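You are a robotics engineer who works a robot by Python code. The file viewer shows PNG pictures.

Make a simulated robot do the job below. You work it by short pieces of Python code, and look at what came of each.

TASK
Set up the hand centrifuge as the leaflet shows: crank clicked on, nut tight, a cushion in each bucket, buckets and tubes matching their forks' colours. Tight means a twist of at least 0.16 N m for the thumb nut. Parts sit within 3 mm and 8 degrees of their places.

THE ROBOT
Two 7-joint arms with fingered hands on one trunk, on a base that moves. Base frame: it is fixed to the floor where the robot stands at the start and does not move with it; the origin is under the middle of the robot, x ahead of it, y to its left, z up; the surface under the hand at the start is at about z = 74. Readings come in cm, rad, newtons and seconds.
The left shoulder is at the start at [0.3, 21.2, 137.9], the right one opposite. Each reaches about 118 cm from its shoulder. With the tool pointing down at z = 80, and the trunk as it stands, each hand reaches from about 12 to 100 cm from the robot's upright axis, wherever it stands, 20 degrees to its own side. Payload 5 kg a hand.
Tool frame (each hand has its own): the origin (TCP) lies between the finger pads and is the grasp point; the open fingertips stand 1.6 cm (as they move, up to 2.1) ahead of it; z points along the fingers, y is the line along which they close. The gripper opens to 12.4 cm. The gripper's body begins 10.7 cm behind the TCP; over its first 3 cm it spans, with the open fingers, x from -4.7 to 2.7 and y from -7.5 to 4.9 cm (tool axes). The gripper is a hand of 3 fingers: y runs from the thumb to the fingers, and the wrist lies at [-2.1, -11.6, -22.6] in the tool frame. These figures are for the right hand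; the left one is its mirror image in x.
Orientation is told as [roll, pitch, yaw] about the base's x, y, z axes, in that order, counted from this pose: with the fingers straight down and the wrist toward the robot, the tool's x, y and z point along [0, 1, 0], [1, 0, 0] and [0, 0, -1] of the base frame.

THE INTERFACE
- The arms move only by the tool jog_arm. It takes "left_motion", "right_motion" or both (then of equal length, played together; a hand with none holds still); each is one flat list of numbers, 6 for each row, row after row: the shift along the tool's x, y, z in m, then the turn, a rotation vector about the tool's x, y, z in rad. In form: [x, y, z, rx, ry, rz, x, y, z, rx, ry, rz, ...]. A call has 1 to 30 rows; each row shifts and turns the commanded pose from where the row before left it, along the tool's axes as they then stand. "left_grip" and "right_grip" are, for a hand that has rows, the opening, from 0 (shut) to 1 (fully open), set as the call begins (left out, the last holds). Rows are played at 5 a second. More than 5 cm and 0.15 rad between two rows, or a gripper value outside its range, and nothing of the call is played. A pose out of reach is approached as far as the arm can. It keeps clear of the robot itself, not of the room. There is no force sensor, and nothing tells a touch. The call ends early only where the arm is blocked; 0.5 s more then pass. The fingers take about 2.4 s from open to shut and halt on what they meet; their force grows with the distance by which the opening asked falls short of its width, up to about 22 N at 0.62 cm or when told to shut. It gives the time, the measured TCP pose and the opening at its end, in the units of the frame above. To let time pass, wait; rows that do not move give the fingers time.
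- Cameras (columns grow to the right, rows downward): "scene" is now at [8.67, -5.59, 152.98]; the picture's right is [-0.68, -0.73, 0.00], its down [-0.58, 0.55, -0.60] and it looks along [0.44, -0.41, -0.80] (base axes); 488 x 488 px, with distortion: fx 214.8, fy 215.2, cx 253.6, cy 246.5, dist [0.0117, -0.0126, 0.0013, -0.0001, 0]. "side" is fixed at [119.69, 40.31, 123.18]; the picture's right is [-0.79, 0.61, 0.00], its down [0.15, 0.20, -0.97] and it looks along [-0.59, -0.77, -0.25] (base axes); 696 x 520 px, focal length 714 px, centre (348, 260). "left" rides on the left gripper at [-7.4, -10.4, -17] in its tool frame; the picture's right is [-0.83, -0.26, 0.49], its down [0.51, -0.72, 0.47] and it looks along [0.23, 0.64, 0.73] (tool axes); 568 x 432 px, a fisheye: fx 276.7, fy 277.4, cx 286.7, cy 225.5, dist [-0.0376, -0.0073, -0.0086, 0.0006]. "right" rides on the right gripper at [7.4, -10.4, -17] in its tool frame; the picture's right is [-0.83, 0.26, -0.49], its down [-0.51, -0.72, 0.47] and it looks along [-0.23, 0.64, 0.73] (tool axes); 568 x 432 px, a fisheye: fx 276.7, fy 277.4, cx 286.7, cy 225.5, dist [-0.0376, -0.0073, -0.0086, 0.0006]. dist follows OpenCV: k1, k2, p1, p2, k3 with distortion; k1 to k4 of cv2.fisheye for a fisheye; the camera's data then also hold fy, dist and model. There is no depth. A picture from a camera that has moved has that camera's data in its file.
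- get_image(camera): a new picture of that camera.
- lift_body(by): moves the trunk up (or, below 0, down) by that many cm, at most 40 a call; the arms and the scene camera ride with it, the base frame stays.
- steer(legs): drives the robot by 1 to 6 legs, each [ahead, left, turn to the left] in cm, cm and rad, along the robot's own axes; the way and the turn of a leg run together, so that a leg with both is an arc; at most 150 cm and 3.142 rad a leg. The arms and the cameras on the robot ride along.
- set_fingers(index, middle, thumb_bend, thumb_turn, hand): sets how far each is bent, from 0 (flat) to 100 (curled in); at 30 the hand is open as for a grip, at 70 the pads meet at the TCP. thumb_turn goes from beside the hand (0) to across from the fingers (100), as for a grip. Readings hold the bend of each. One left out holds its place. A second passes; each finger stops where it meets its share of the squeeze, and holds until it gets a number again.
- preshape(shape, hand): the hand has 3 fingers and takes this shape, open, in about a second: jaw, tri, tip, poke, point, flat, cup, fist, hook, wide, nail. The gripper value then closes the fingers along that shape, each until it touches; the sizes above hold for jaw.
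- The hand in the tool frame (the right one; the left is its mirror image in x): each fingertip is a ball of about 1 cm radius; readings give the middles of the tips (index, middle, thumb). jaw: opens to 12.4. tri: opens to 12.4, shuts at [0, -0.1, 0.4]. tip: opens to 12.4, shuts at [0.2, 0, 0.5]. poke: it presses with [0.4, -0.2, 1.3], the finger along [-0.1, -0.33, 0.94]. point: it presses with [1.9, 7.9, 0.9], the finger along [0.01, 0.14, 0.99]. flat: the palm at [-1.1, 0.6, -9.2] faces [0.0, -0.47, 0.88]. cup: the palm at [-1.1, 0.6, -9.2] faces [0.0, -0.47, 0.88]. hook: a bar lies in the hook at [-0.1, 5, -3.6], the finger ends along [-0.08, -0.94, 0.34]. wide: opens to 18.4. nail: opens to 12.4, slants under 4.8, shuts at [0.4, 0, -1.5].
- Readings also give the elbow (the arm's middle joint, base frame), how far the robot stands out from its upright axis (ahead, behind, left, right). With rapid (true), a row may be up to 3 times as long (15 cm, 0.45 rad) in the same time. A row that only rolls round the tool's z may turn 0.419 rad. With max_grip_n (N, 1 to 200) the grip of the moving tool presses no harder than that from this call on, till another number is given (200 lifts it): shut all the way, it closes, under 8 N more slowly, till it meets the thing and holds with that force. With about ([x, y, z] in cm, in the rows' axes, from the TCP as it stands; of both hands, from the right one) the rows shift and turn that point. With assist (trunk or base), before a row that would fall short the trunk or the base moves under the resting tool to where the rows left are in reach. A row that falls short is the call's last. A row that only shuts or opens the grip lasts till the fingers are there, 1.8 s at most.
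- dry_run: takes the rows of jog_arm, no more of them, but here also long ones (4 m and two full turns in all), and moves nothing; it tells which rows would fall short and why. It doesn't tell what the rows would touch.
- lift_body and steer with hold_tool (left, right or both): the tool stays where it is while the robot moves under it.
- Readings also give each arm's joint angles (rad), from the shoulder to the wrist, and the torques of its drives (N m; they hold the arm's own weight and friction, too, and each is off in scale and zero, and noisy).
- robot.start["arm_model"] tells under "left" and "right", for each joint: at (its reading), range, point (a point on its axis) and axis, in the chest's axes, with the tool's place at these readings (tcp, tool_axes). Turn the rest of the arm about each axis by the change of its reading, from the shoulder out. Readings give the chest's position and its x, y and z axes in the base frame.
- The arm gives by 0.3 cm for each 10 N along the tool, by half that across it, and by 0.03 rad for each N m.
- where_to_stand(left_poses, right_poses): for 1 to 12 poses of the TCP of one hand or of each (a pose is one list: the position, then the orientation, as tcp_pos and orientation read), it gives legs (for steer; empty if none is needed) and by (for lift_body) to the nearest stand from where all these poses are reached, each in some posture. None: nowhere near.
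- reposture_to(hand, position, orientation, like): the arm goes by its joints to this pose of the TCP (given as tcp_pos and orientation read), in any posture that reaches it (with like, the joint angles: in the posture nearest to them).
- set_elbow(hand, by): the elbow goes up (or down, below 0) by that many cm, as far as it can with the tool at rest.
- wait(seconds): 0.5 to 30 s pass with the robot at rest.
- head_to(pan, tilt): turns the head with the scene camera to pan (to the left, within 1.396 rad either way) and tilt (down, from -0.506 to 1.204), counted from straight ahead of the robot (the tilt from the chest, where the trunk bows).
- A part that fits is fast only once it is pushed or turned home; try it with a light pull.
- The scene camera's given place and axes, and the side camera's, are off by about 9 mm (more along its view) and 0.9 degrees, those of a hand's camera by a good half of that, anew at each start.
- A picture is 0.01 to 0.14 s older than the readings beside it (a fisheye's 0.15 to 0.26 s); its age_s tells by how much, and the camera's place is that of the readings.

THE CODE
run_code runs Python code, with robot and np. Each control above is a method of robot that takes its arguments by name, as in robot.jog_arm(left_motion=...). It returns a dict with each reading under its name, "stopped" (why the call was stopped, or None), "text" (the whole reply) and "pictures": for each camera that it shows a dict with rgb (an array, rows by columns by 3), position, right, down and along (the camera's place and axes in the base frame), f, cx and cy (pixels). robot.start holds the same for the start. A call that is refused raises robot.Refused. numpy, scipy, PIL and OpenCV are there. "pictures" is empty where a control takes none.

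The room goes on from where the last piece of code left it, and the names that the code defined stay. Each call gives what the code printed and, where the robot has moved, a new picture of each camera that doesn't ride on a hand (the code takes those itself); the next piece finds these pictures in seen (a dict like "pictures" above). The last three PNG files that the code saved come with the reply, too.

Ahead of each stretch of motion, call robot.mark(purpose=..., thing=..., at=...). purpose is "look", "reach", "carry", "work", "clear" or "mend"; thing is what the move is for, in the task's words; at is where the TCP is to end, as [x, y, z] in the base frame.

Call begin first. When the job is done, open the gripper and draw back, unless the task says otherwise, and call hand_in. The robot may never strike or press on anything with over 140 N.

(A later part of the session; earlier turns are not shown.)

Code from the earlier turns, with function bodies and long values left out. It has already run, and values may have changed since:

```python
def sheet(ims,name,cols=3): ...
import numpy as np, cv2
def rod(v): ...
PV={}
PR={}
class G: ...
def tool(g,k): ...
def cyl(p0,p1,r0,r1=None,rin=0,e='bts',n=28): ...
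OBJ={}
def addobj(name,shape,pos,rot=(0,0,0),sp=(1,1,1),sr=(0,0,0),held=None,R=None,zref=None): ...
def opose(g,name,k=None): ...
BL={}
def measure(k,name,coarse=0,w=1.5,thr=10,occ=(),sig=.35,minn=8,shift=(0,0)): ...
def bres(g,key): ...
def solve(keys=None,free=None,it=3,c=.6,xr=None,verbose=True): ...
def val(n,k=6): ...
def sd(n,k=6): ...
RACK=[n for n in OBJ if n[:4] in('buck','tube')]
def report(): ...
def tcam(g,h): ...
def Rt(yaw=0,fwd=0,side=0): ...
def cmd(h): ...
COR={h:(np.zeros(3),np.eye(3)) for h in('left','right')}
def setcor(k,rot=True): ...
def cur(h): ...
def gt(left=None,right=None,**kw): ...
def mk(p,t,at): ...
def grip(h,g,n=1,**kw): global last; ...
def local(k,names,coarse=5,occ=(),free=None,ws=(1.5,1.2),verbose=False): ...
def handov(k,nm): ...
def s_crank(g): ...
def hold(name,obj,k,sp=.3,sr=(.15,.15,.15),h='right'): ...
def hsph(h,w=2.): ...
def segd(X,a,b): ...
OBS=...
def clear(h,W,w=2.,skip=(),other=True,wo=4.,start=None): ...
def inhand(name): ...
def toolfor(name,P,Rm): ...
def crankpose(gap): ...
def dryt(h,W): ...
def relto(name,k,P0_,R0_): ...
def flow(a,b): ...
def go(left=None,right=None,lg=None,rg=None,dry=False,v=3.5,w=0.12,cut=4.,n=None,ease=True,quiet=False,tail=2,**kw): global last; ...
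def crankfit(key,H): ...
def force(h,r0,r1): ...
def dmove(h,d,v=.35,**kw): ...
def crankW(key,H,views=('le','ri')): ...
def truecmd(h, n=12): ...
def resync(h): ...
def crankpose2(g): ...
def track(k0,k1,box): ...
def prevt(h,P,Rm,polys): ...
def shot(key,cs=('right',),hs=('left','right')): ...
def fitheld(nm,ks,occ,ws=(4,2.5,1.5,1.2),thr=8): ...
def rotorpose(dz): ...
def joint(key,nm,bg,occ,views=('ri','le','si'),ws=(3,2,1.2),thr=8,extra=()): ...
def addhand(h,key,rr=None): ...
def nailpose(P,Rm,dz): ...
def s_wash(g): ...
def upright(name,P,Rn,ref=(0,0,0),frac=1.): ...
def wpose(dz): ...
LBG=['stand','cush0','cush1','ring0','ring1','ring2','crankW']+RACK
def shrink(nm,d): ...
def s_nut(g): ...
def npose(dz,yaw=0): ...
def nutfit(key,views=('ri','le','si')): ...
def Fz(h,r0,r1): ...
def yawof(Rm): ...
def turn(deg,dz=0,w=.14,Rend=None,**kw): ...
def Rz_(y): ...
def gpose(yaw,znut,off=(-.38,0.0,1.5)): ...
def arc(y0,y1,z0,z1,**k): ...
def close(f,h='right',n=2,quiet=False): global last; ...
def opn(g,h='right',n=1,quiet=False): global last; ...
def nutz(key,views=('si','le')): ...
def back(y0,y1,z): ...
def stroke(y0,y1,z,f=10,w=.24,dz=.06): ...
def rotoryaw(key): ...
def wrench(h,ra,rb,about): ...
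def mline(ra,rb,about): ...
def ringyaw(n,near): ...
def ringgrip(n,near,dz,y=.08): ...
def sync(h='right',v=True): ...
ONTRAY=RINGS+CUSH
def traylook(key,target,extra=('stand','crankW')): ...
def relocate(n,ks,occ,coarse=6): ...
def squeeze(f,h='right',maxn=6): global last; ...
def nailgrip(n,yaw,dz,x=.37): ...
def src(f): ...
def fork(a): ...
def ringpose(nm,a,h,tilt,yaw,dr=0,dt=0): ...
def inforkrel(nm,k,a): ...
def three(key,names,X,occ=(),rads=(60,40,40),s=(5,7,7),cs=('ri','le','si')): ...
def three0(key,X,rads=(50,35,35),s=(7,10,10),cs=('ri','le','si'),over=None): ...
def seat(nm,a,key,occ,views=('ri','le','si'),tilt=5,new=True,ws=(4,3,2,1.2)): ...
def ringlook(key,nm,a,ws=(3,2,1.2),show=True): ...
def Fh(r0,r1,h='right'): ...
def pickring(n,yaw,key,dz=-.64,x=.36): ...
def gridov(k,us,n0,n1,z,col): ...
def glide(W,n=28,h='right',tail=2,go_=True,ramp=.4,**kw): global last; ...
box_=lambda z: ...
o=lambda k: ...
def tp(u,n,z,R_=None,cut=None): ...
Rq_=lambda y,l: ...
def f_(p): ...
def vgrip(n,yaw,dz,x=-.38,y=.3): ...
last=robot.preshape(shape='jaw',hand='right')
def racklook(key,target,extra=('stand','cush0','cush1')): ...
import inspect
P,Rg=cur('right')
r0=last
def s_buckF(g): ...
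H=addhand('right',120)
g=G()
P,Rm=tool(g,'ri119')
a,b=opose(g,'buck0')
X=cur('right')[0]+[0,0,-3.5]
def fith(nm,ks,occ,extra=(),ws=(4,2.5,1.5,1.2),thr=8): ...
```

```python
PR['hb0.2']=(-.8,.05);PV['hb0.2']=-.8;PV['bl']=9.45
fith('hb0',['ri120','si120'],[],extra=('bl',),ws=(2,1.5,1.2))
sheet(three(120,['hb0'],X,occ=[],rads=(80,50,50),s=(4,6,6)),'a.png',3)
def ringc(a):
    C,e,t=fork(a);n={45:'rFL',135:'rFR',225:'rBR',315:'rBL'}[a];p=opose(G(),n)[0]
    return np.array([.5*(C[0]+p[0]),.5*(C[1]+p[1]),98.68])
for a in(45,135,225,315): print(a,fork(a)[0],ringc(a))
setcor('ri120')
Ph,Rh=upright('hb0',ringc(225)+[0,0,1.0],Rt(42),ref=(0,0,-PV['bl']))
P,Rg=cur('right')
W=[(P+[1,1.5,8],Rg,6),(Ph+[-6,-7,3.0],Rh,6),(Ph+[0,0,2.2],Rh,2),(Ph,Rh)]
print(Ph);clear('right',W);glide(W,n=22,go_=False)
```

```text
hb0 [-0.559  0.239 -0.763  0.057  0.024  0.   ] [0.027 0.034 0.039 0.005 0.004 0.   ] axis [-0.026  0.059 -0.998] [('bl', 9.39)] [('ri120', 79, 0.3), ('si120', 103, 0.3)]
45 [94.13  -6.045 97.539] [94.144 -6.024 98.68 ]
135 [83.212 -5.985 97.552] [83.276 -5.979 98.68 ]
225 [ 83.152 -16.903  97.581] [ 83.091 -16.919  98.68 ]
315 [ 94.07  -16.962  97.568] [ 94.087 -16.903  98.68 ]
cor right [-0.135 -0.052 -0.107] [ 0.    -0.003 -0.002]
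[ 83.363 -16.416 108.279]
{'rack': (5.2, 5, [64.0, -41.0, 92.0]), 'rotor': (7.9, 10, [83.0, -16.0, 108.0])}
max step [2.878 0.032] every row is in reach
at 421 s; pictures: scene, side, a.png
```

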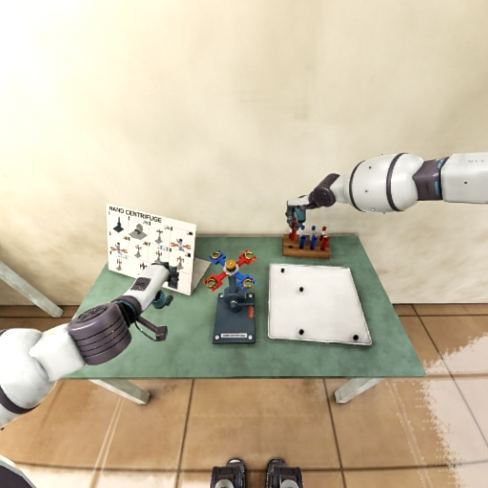

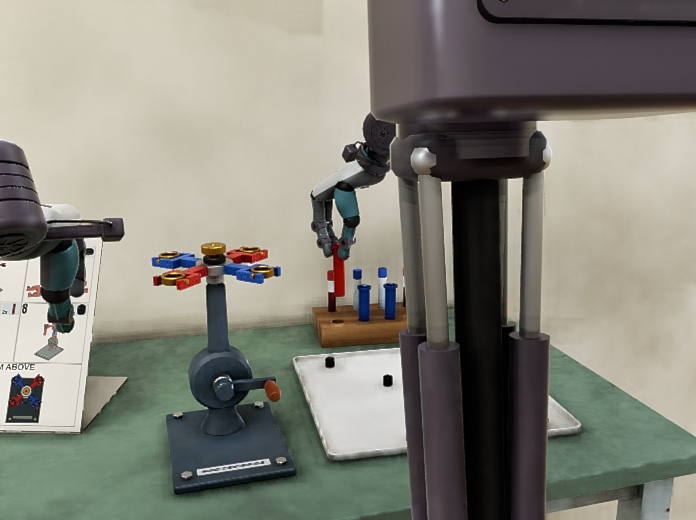

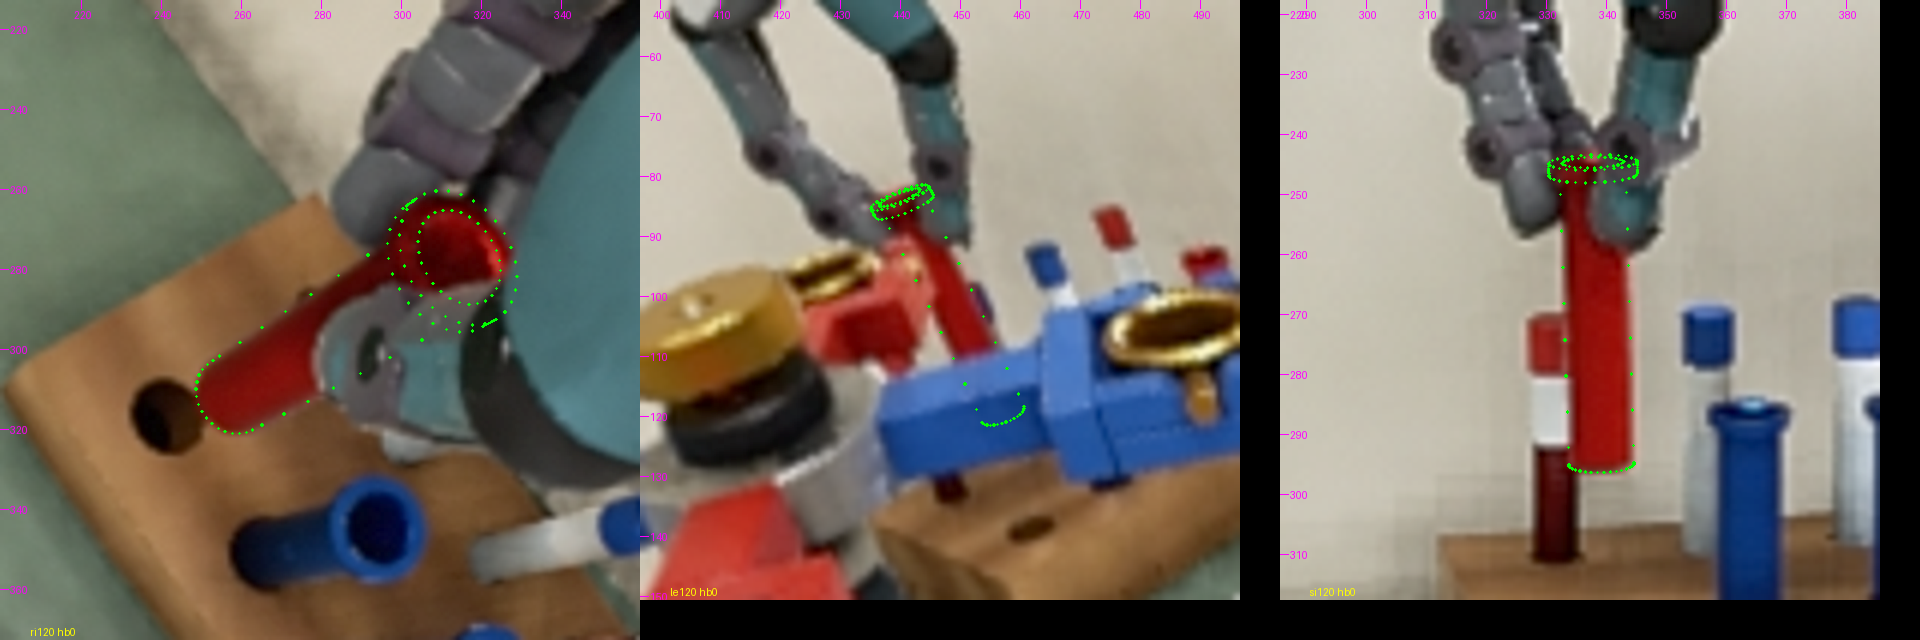

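```python
glide(W,n=22,tail=3)
print(last['right_gripper_width'],last['right_fingertips'])
shot(121,('right','left','side'))
H=addhand('right',121)
X=ringc(225)+[0,0,1.]
sheet(three0(121,X,rads=(45,35,35),s=(7,9,9))+three(121,['hb0','rBR'],X,occ=[H,'nutW'],rads=(45,35,35),s=(7,9,9)),'a.png',3)
```

```text
t=426.0 stopped=None
 right un=[ 83.45 -16.26 108.39] err=[-0.05  0.1   0.  ] rerr=[ 0.004  0.002 -0.   ] w=1.10 bend=[68.0, 66.0, 66.0, 100.0] q=[ 1.93  0.63 -2.03  2.07  0.95 -0.74  1.03] elb=[ 34.   3. 146.] 
1.1 [[0.83, 1.32, 0.47], [-1.55, 1.47, 0.46], [0.0, -1.66, 0.33]]
at 426 s; pictures: scene, side, a.png
```

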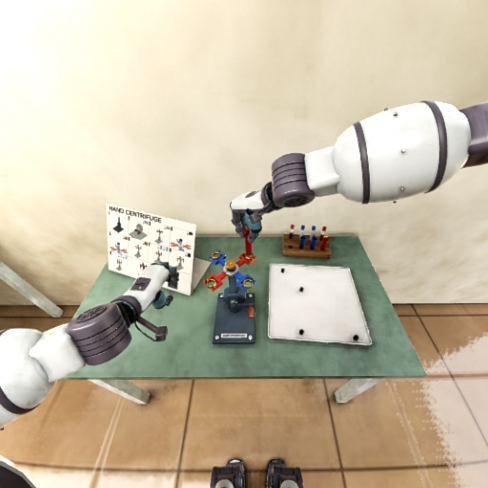

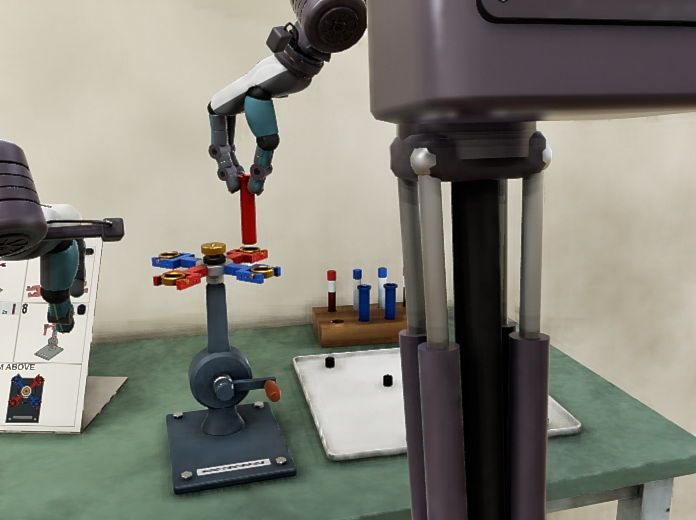

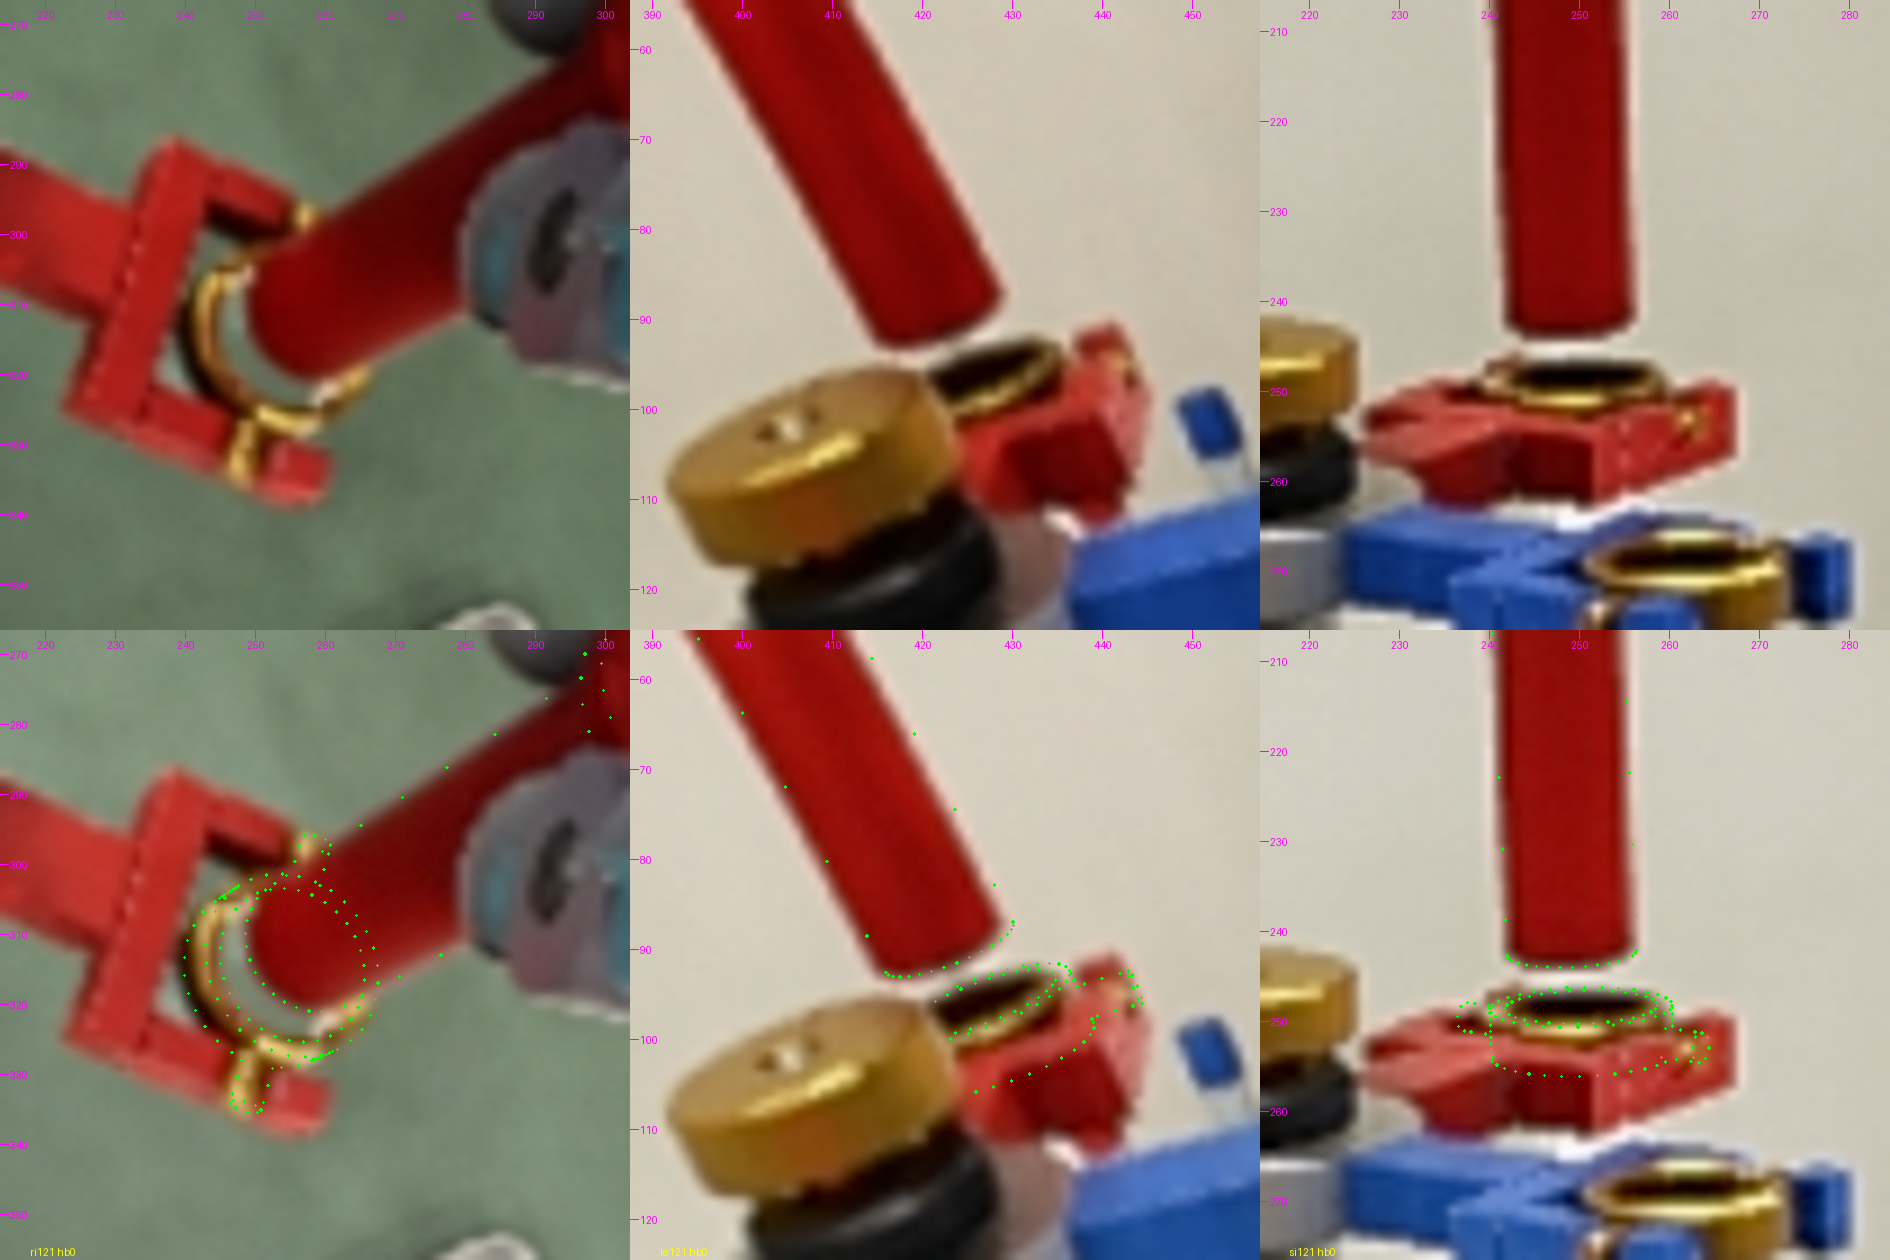

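```python
def ringfit(n,ks,occ,ws=(2,1.5,1.2)):
    for kk in [k for k in BL if k[1]==n]: BL.pop(kk)
    for w in ws:
        for k in ks: measure(k,n,w=w,occ=occ)
        solve([(k,n) for k in ks],lambda x:x.startswith(n+'.'),verbose=False)
    p,Rm=opose(G(),n);print(n,p.round(2),Rm[:,2].round(3),sd(n)[:3],[(k,len(BL[(k,n)]['i']),float(np.median(np.abs(bres(G(),(k,n)))).round(2))) for k in ks if (k,n) in BL])
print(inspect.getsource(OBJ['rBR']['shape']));print({k:(round(PV[k],3),PR[k]) for k in PV if k.startswith('rBR.')})
joint('121','hb0',{'le':LBG+['rotorW'],'ri':['rotorW']},[H,'nutW'])
ringfit('rBR',['ri121','le121','si121'],[H,'nutW','hb0','rotorW'])
g=G();p,Rm=opose(g,'hb0','ri121');foot=p-Rm[:,2]*PV['bl'];print('foot',foot,'axis',Rm[:,2])
sheet(three(121,['hb0','rBR'],X,occ=[H,'nutW','rotorW'],rads=(30,25,25),s=(10,12,12)),'a.png',3)
```

```text
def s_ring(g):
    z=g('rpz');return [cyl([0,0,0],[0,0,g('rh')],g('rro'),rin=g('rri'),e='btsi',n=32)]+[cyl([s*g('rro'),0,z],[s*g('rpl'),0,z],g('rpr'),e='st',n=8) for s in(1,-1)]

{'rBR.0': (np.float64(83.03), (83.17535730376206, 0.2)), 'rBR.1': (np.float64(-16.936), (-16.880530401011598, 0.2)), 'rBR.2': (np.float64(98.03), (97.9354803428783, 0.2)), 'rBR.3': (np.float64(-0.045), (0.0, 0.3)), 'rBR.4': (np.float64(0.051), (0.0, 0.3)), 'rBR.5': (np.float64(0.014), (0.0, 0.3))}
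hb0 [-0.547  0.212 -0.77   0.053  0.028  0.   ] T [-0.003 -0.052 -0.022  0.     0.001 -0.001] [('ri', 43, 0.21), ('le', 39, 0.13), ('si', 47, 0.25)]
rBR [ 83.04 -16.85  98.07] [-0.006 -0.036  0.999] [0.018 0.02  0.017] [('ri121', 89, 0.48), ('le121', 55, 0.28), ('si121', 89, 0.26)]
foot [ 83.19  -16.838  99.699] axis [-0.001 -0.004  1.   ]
at 426 s; pictures: a.png
```

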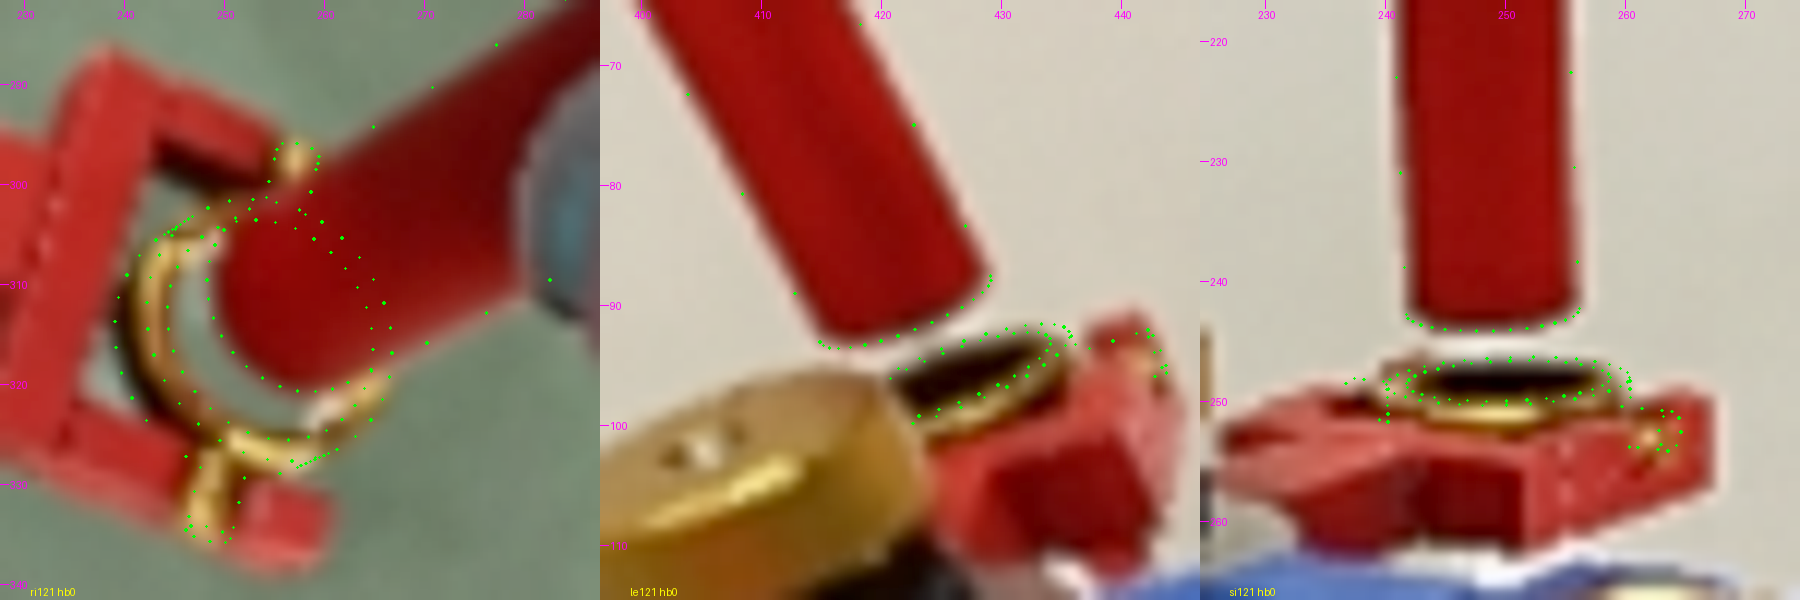

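```python
setcor('ri121')
tgt=np.array([83.08,-16.88,98.68])
Pa,Ra=upright('hb0',tgt+[0,0,.55],Rt(42),ref=(0,0,-PV['bl']))
r0=last
glide([(Pa,Ra,.3),(Pa-[0,0,1.75],Ra)],n=7,tail=2)
print(Fh(r0,last).round(1),last['right_gripper_width'])
shot(122,('right','left','side'))
H=addhand('right',122)
sheet(three(122,['hb0'],tgt,occ=[H,'nutW','rotorW'],rads=(30,25,25),s=(10,12,12)),'a.png',3)
```

```text
cor right [-0.038 -0.033 -0.092] [ 0.005  0.002 -0.001]
t=427.9 stopped=None
 right un=[ 83.26 -16.35 106.18] err=[-0.14  0.02  0.02] rerr=[0.003 0.    0.002] w=1.10 bend=[68.0, 66.0, 66.0, 100.0] q=[ 1.89  0.63 -2.03  2.07  0.88 -0.74  1.06] elb=[ 34.   3. 145.] 
[-0.2  0.6  0.1] 1.1
at 428 s; pictures: scene, side, a.png
```

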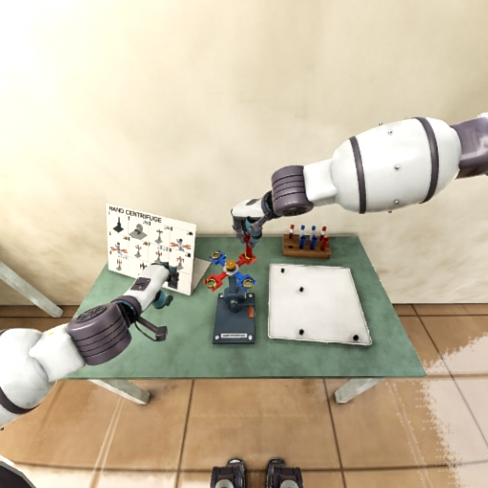

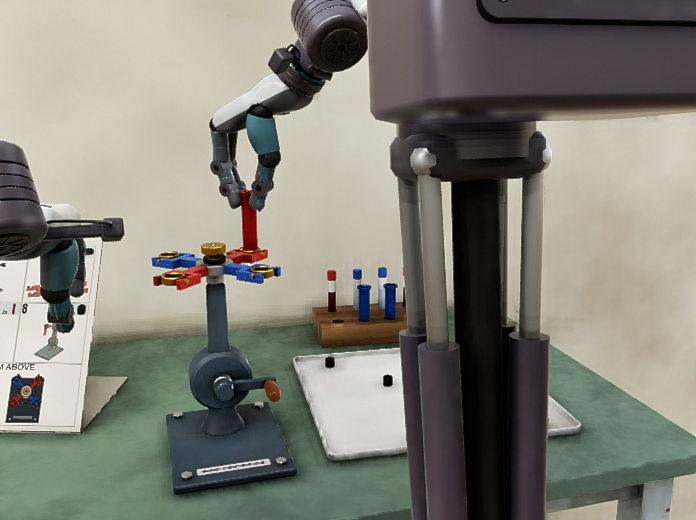

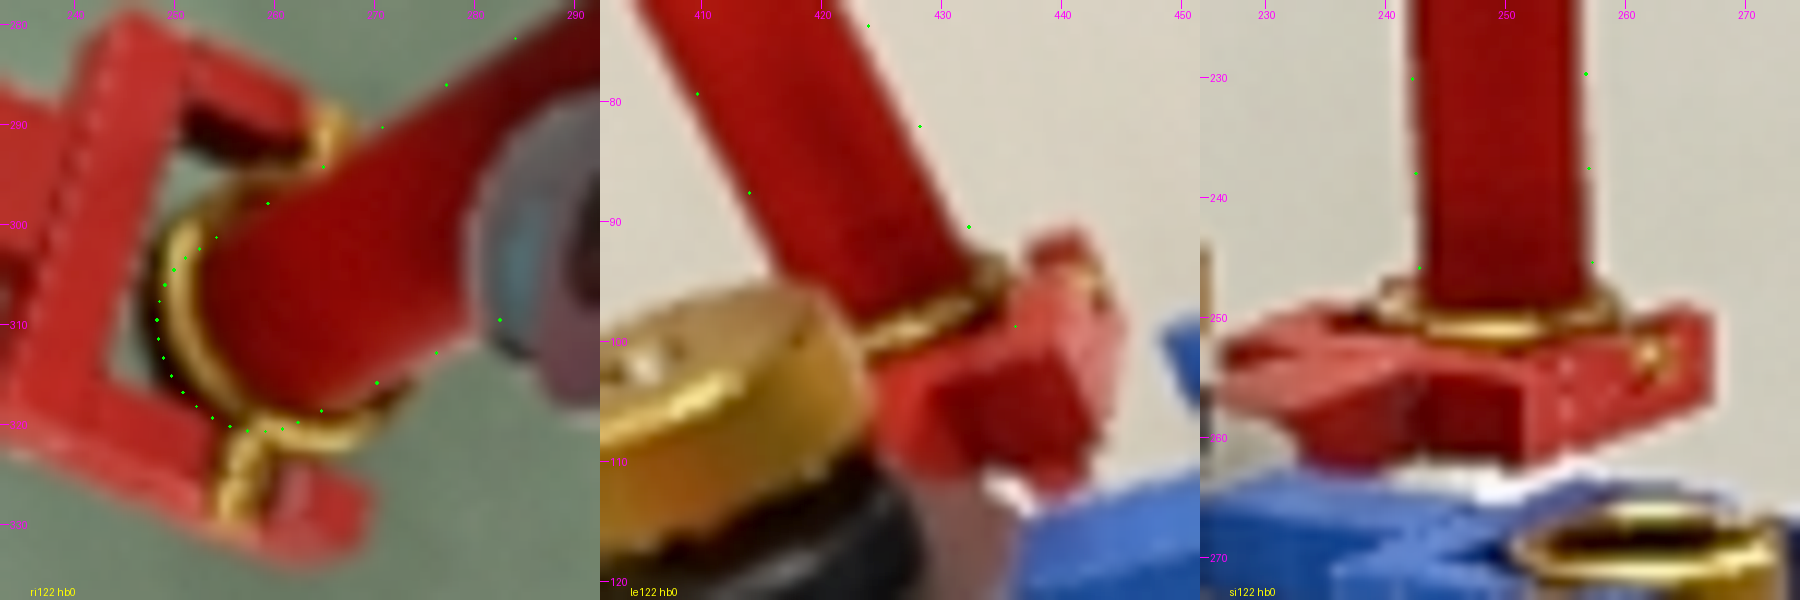

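```python
def tiplow(P,Rm):
    T=np.array(last['right_fingertips']);z=(P+T@Rm.T)[:,2];return z-[1.,1.,1.1]
P,Rg=cur('right');dz=tiplow(P,Rg).min()-(98.68+.15);print(tiplow(P,Rg),dz)
r0=last
glide([(P-[0,0,dz],Rg)],n=9,tail=2)
F=Fh(r0,last);print(F.round(1),last['right_gripper_width'])
shot(123,('right','left','side'))
sheet(three0(123,tgt,rads=(50,40,40),s=(6,8,8)),'a.png',3)
```

```text
[104.651 104.74  104.552] 5.721633288150528
t=430.2 stopped=None
 right un=[ 83.29 -16.35 100.29] err=[-0.1   0.02 -0.15] rerr=[0.003 0.    0.002] w=1.10 bend=[68.0, 66.0, 66.0, 100.0] q=[ 1.78  0.62 -2.05  2.03  0.75 -0.72  1.11] elb=[ 34.   2. 141.] 
[-2.9  3.2  3.7] 1.1
at 430 s; pictures: scene, side, a.png
```

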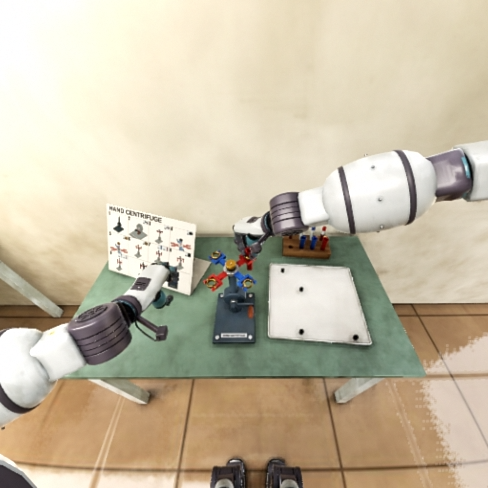

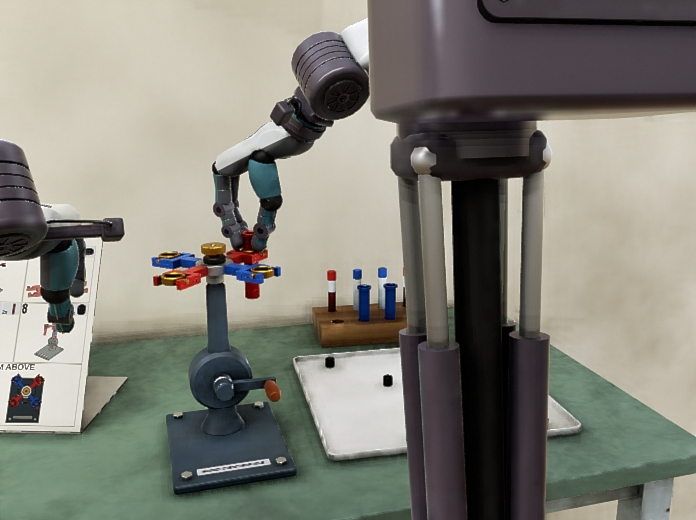

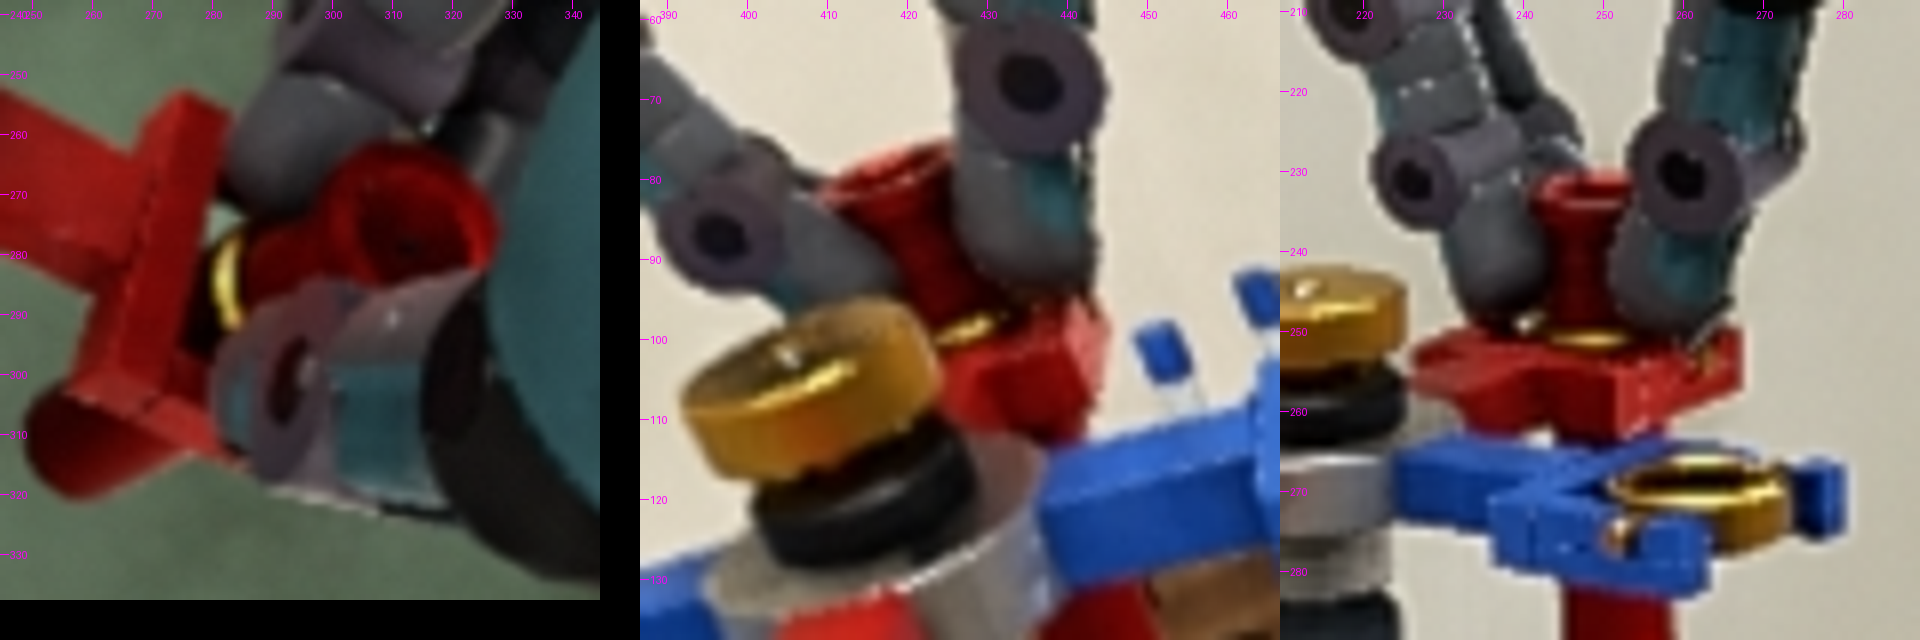

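```python
mk('clear','red bucket',cur('right')[0]+[0,0,4])
opn(.27,n=1)
shot(124,('right','left','side'))
sheet(three0(124,tgt,rads=(50,40,40),s=(6,8,8)),'a.png',3)
```

```text
t=431.7 stopped=None
 right un=[ 83.3  -16.35 100.31] err=[-0.1   0.02 -0.13] rerr=[0.003 0.    0.002] w=3.25 bend=[59.0, 59.0, 59.0, 100.0] q=[ 1.78  0.62 -2.05  2.03  0.75 -0.72  1.1 ] elb=[ 34.   2. 141.] 
[[0.81, 2.61, 0.46], [-1.52, 2.58, 0.47], [-0.04, -2.75, 0.33]]
at 432 s; pictures: scene, side, a.png
```

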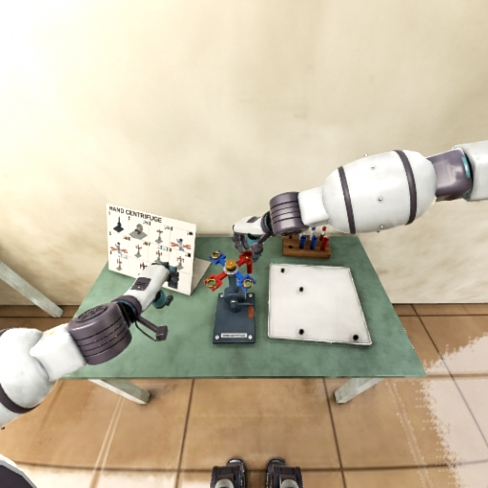

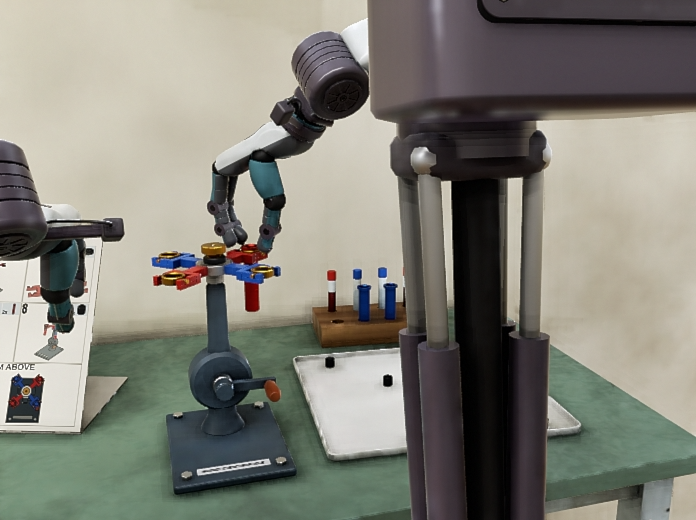

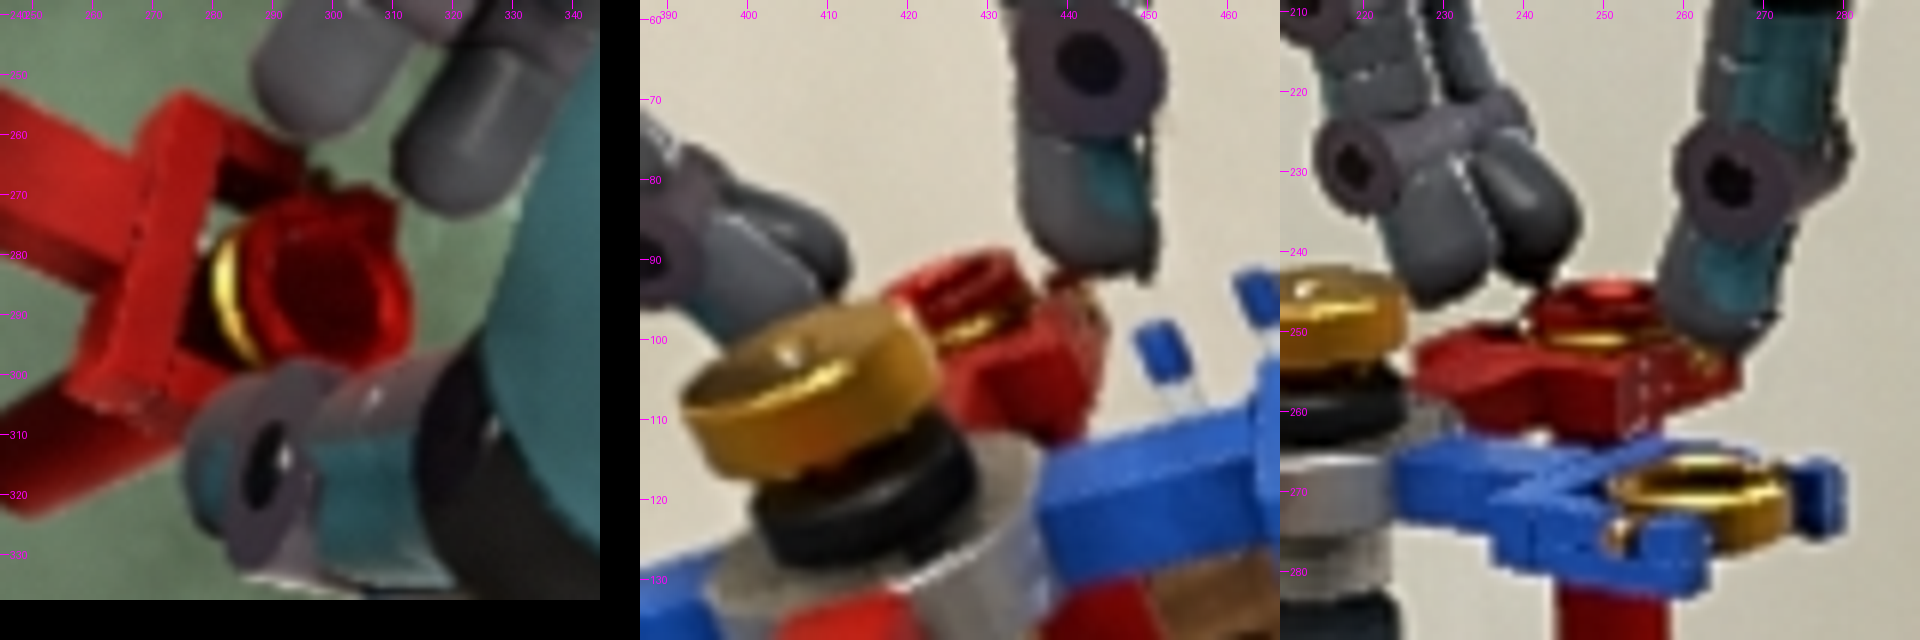

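```python
sync('right')
def hang(a): c=ringc(a);OBS.setdefault('hang',[]).append((c+[0,0,-9],c+[0,0,-.6],1.35))
hang(225)
def rackobs(skip=()):
    g=G();OBS['rack']=[(opose(g,n)[0]-[0,0,6],opose(g,n)[0]-[0,0,.6],1.34 if n[0]=='b' else .86) for n in RACK if n not in skip]
CRACK=(np.array([-.12,-.06,-.09]),rod(np.array([0,-.003,-.0005])))
def reachrack(n,yaw,dz,g,x=-.48,y=.22,up=3.,go_=False,nn=24,mid=None):
    COR['right']=CRACK;rackobs((n,))
    P,Rc=cur('right');Pg,Rg=vgrip(n,yaw,dz,x=x,y=y)
    W=[(P+[0,0,up+1.5],Rc,2.5)]+(mid or [])+[(Pg+[0,0,7.5],Rg,5),(Pg+[0,0,2.5],Rg,.5),(Pg,Rg)]
    if not go_: clear('right',W,w=g*12.4);glide(W,n=nn,go_=False)
    return W
W=reachrack('buck1',28,-1.05,.29)
```

```text
sync [-0.07  0.02 -0.13] [-0.    -0.     0.001] 0.08
{'column': (4.5, 0, [83.0, -16.0, 101.0]), 'rack': (1.4, 6, [59.0, -40.0, 84.0]), 'rotor': (0.2, 10, [83.0, -16.0, 100.0]), 'hang': (0.9, 0, [83.0, -16.0, 100.0]), 'table': (7.9, 10, [59.0, -40.0, 84.0])}
max step [2.971 0.021] every row is in reach
at 432 s; pictures: scene, side
```

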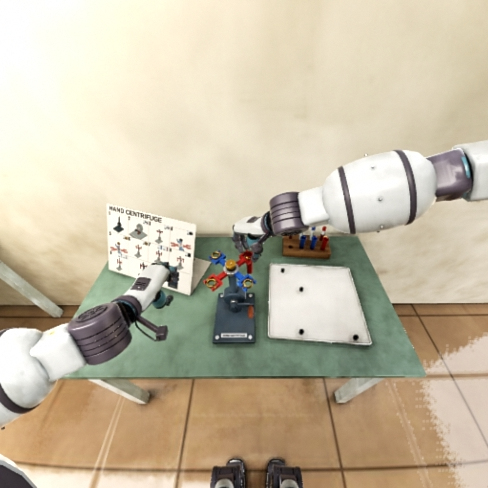

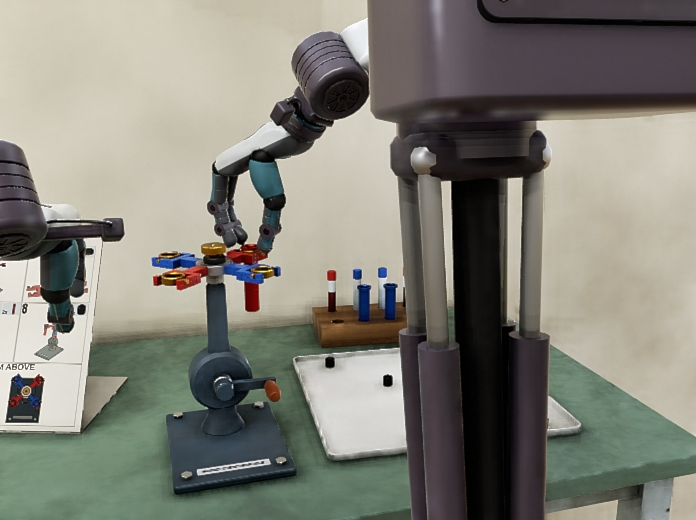

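```python
mk('reach','blue bucket',W[-1][0])
glide(W,n=24,tail=3,rg=.30)
shot(125,('right','left','side'))
H=racklook(125,'buck1')
X=opose(G(),'buck1')[0]
sheet(three(125,['buck1'],X,occ=[H],rads=(50,35,35),s=(6,9,9)),'a.png',3);print(last['right_fingertips'])
```

```text
t=437.6 stopped=None
 right un=[ 59.29 -40.08  84.  ] err=[-0.04 -0.1   0.08] rerr=[-0.002  0.004  0.004] w=3.63 bend=[58.0, 58.0, 58.0, 100.0] q=[ 1.55  0.6  -2.07  1.19  1.52 -0.35  0.22] elb=[ 35.   3. 130.] 
T [-0.042  0.002 -0.104  0.003  0.001 -0.001] {'buck1': [-0.53, 0.2, -0.57], 'buck2': [-4.71, -2.55, -0.53], 'tube0': [0.1, 8.28, -2.03], 'tube1': [-4.06, 5.51, -2.0], 'tube2': [-8.24, 2.78, -1.96]}
[[0.78, 2.75, 0.49], [-1.42, 2.8, 0.55], [0.0, -2.9, 0.43]]
at 438 s; pictures: scene, side, a.png
```

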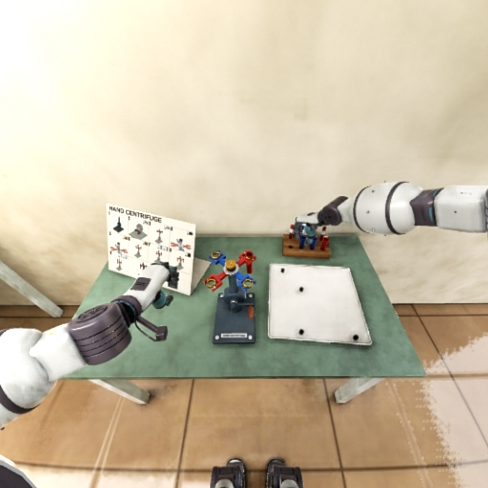

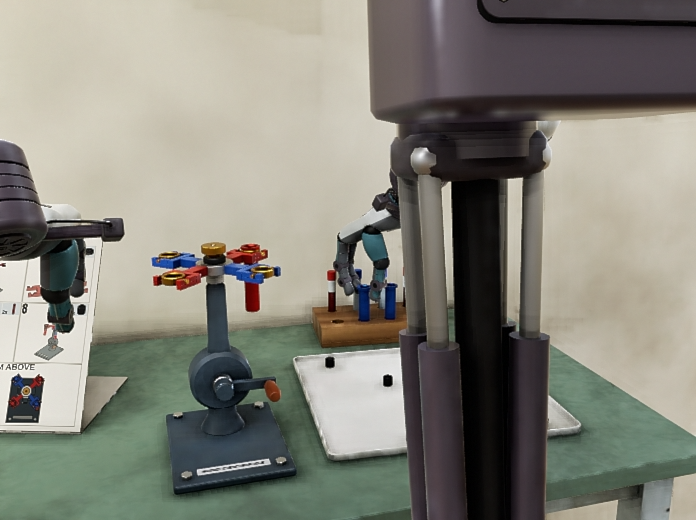

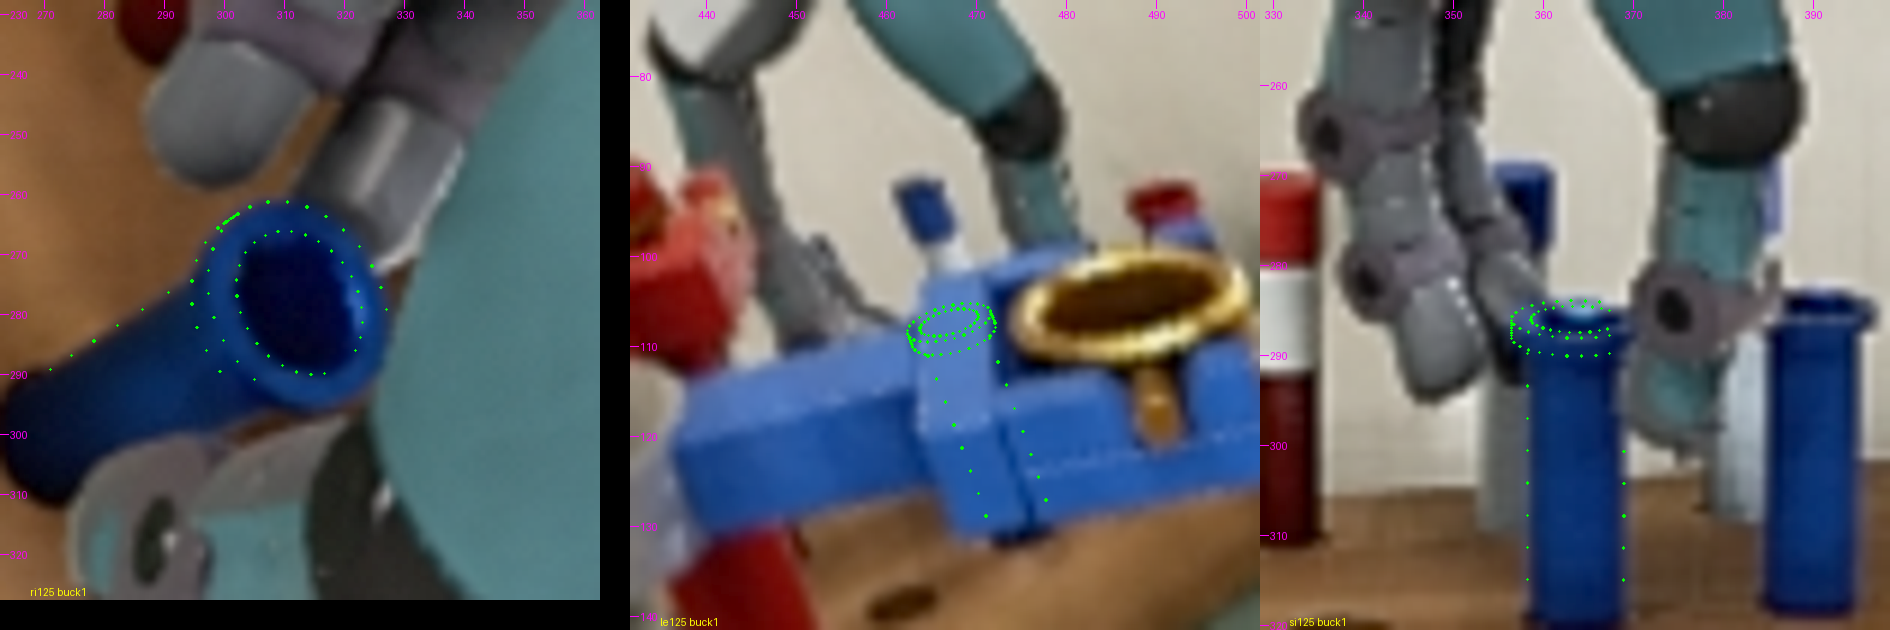

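```python
def pickrack(n,key,shape,nm,at,thing,f=6,lift=8,wmin=.6):
    g=G();P,Rm=tool(g,'ri%d'%(key-1));a,b=opose(g,n)
    squeeze(f)
    w=last['right_gripper_width'];assert w>wmin,w
    sync('right');mk('carry',thing,at)
    for L in(RACK,LBG):
        if n in L: L.remove(n)
    P1,Rg=cur('right');glide([(P1+[0,0,lift],Rg)],n=9,tail=2)
    print(last['right_fingertips'])
    shot(key,('right','left','side'));H=addhand('right',key)
    local('ri%d'%key,RACK+['stand']+[c for c in('cush0',) if c in ONTRAY],coarse=4,occ=[H])
    addobj(nm,shape,Rm.T@(a-P)+[0,0,-.1],sp=(.3,.3,.1),sr=(.1,.1,0),held='right',R=Rm.T@b)
    return H
H=pickrack('buck1',126,s_buckF,'hb1',[94.1,-16.9,100.3],'blue bucket')
fith('hb1',['ri126','si126'],[H,'buck2'],ws=(4,3,2));fith('hb1',['ri126','si126'],['buck2'],ws=(1.5,1.2))
X=cur('right')[0]+[0,0,-3.5]
sheet(three(126,['hb1'],X,occ=[],rads=(80,50,50),s=(4,6,6)),'a.png',3)
```

```text
squeeze [1.08, 1.11] 440.2 [[0.84, 1.1, 0.53], [-1.6, 1.49, 0.47], [0.11, -1.94, 0.37]]
sync [ 0.01 -0.02  0.02] [ 0. -0. -0.] 0.1
t=442.5 stopped=None
 right un=[ 59.28 -39.99  92.01] err=[-0.07  0.01  0.06] rerr=[ 0.001  0.004 -0.001] w=1.28 bend=[70.0, 67.0, 64.0, 100.0] q=[ 1.67  0.66 -2.07  1.3   1.52 -0.44  0.26] elb=[ 33.   3. 135.] 
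[[0.92, 1.12, 0.39], [-1.6, 1.49, 0.47], [0.11, -1.83, 0.3]]
hb1 [-0.575 -0.137 -0.727  0.051  0.042  0.   ] [0.035 0.044 0.044 0.005 0.004 0.   ] axis [-0.048  0.047 -0.998] [] [('ri126', 44, 0.37), ('si126', 51, 0.24)]
hb1 [-0.565 -0.139 -0.702  0.051  0.041  0.   ] [0.028 0.034 0.041 0.004 0.003 0.   ] axis [-0.047  0.047 -0.998] [] [('ri126', 67, 0.48), ('si126', 100, 0.32)]
at 443 s; pictures: scene, side, a.png
```

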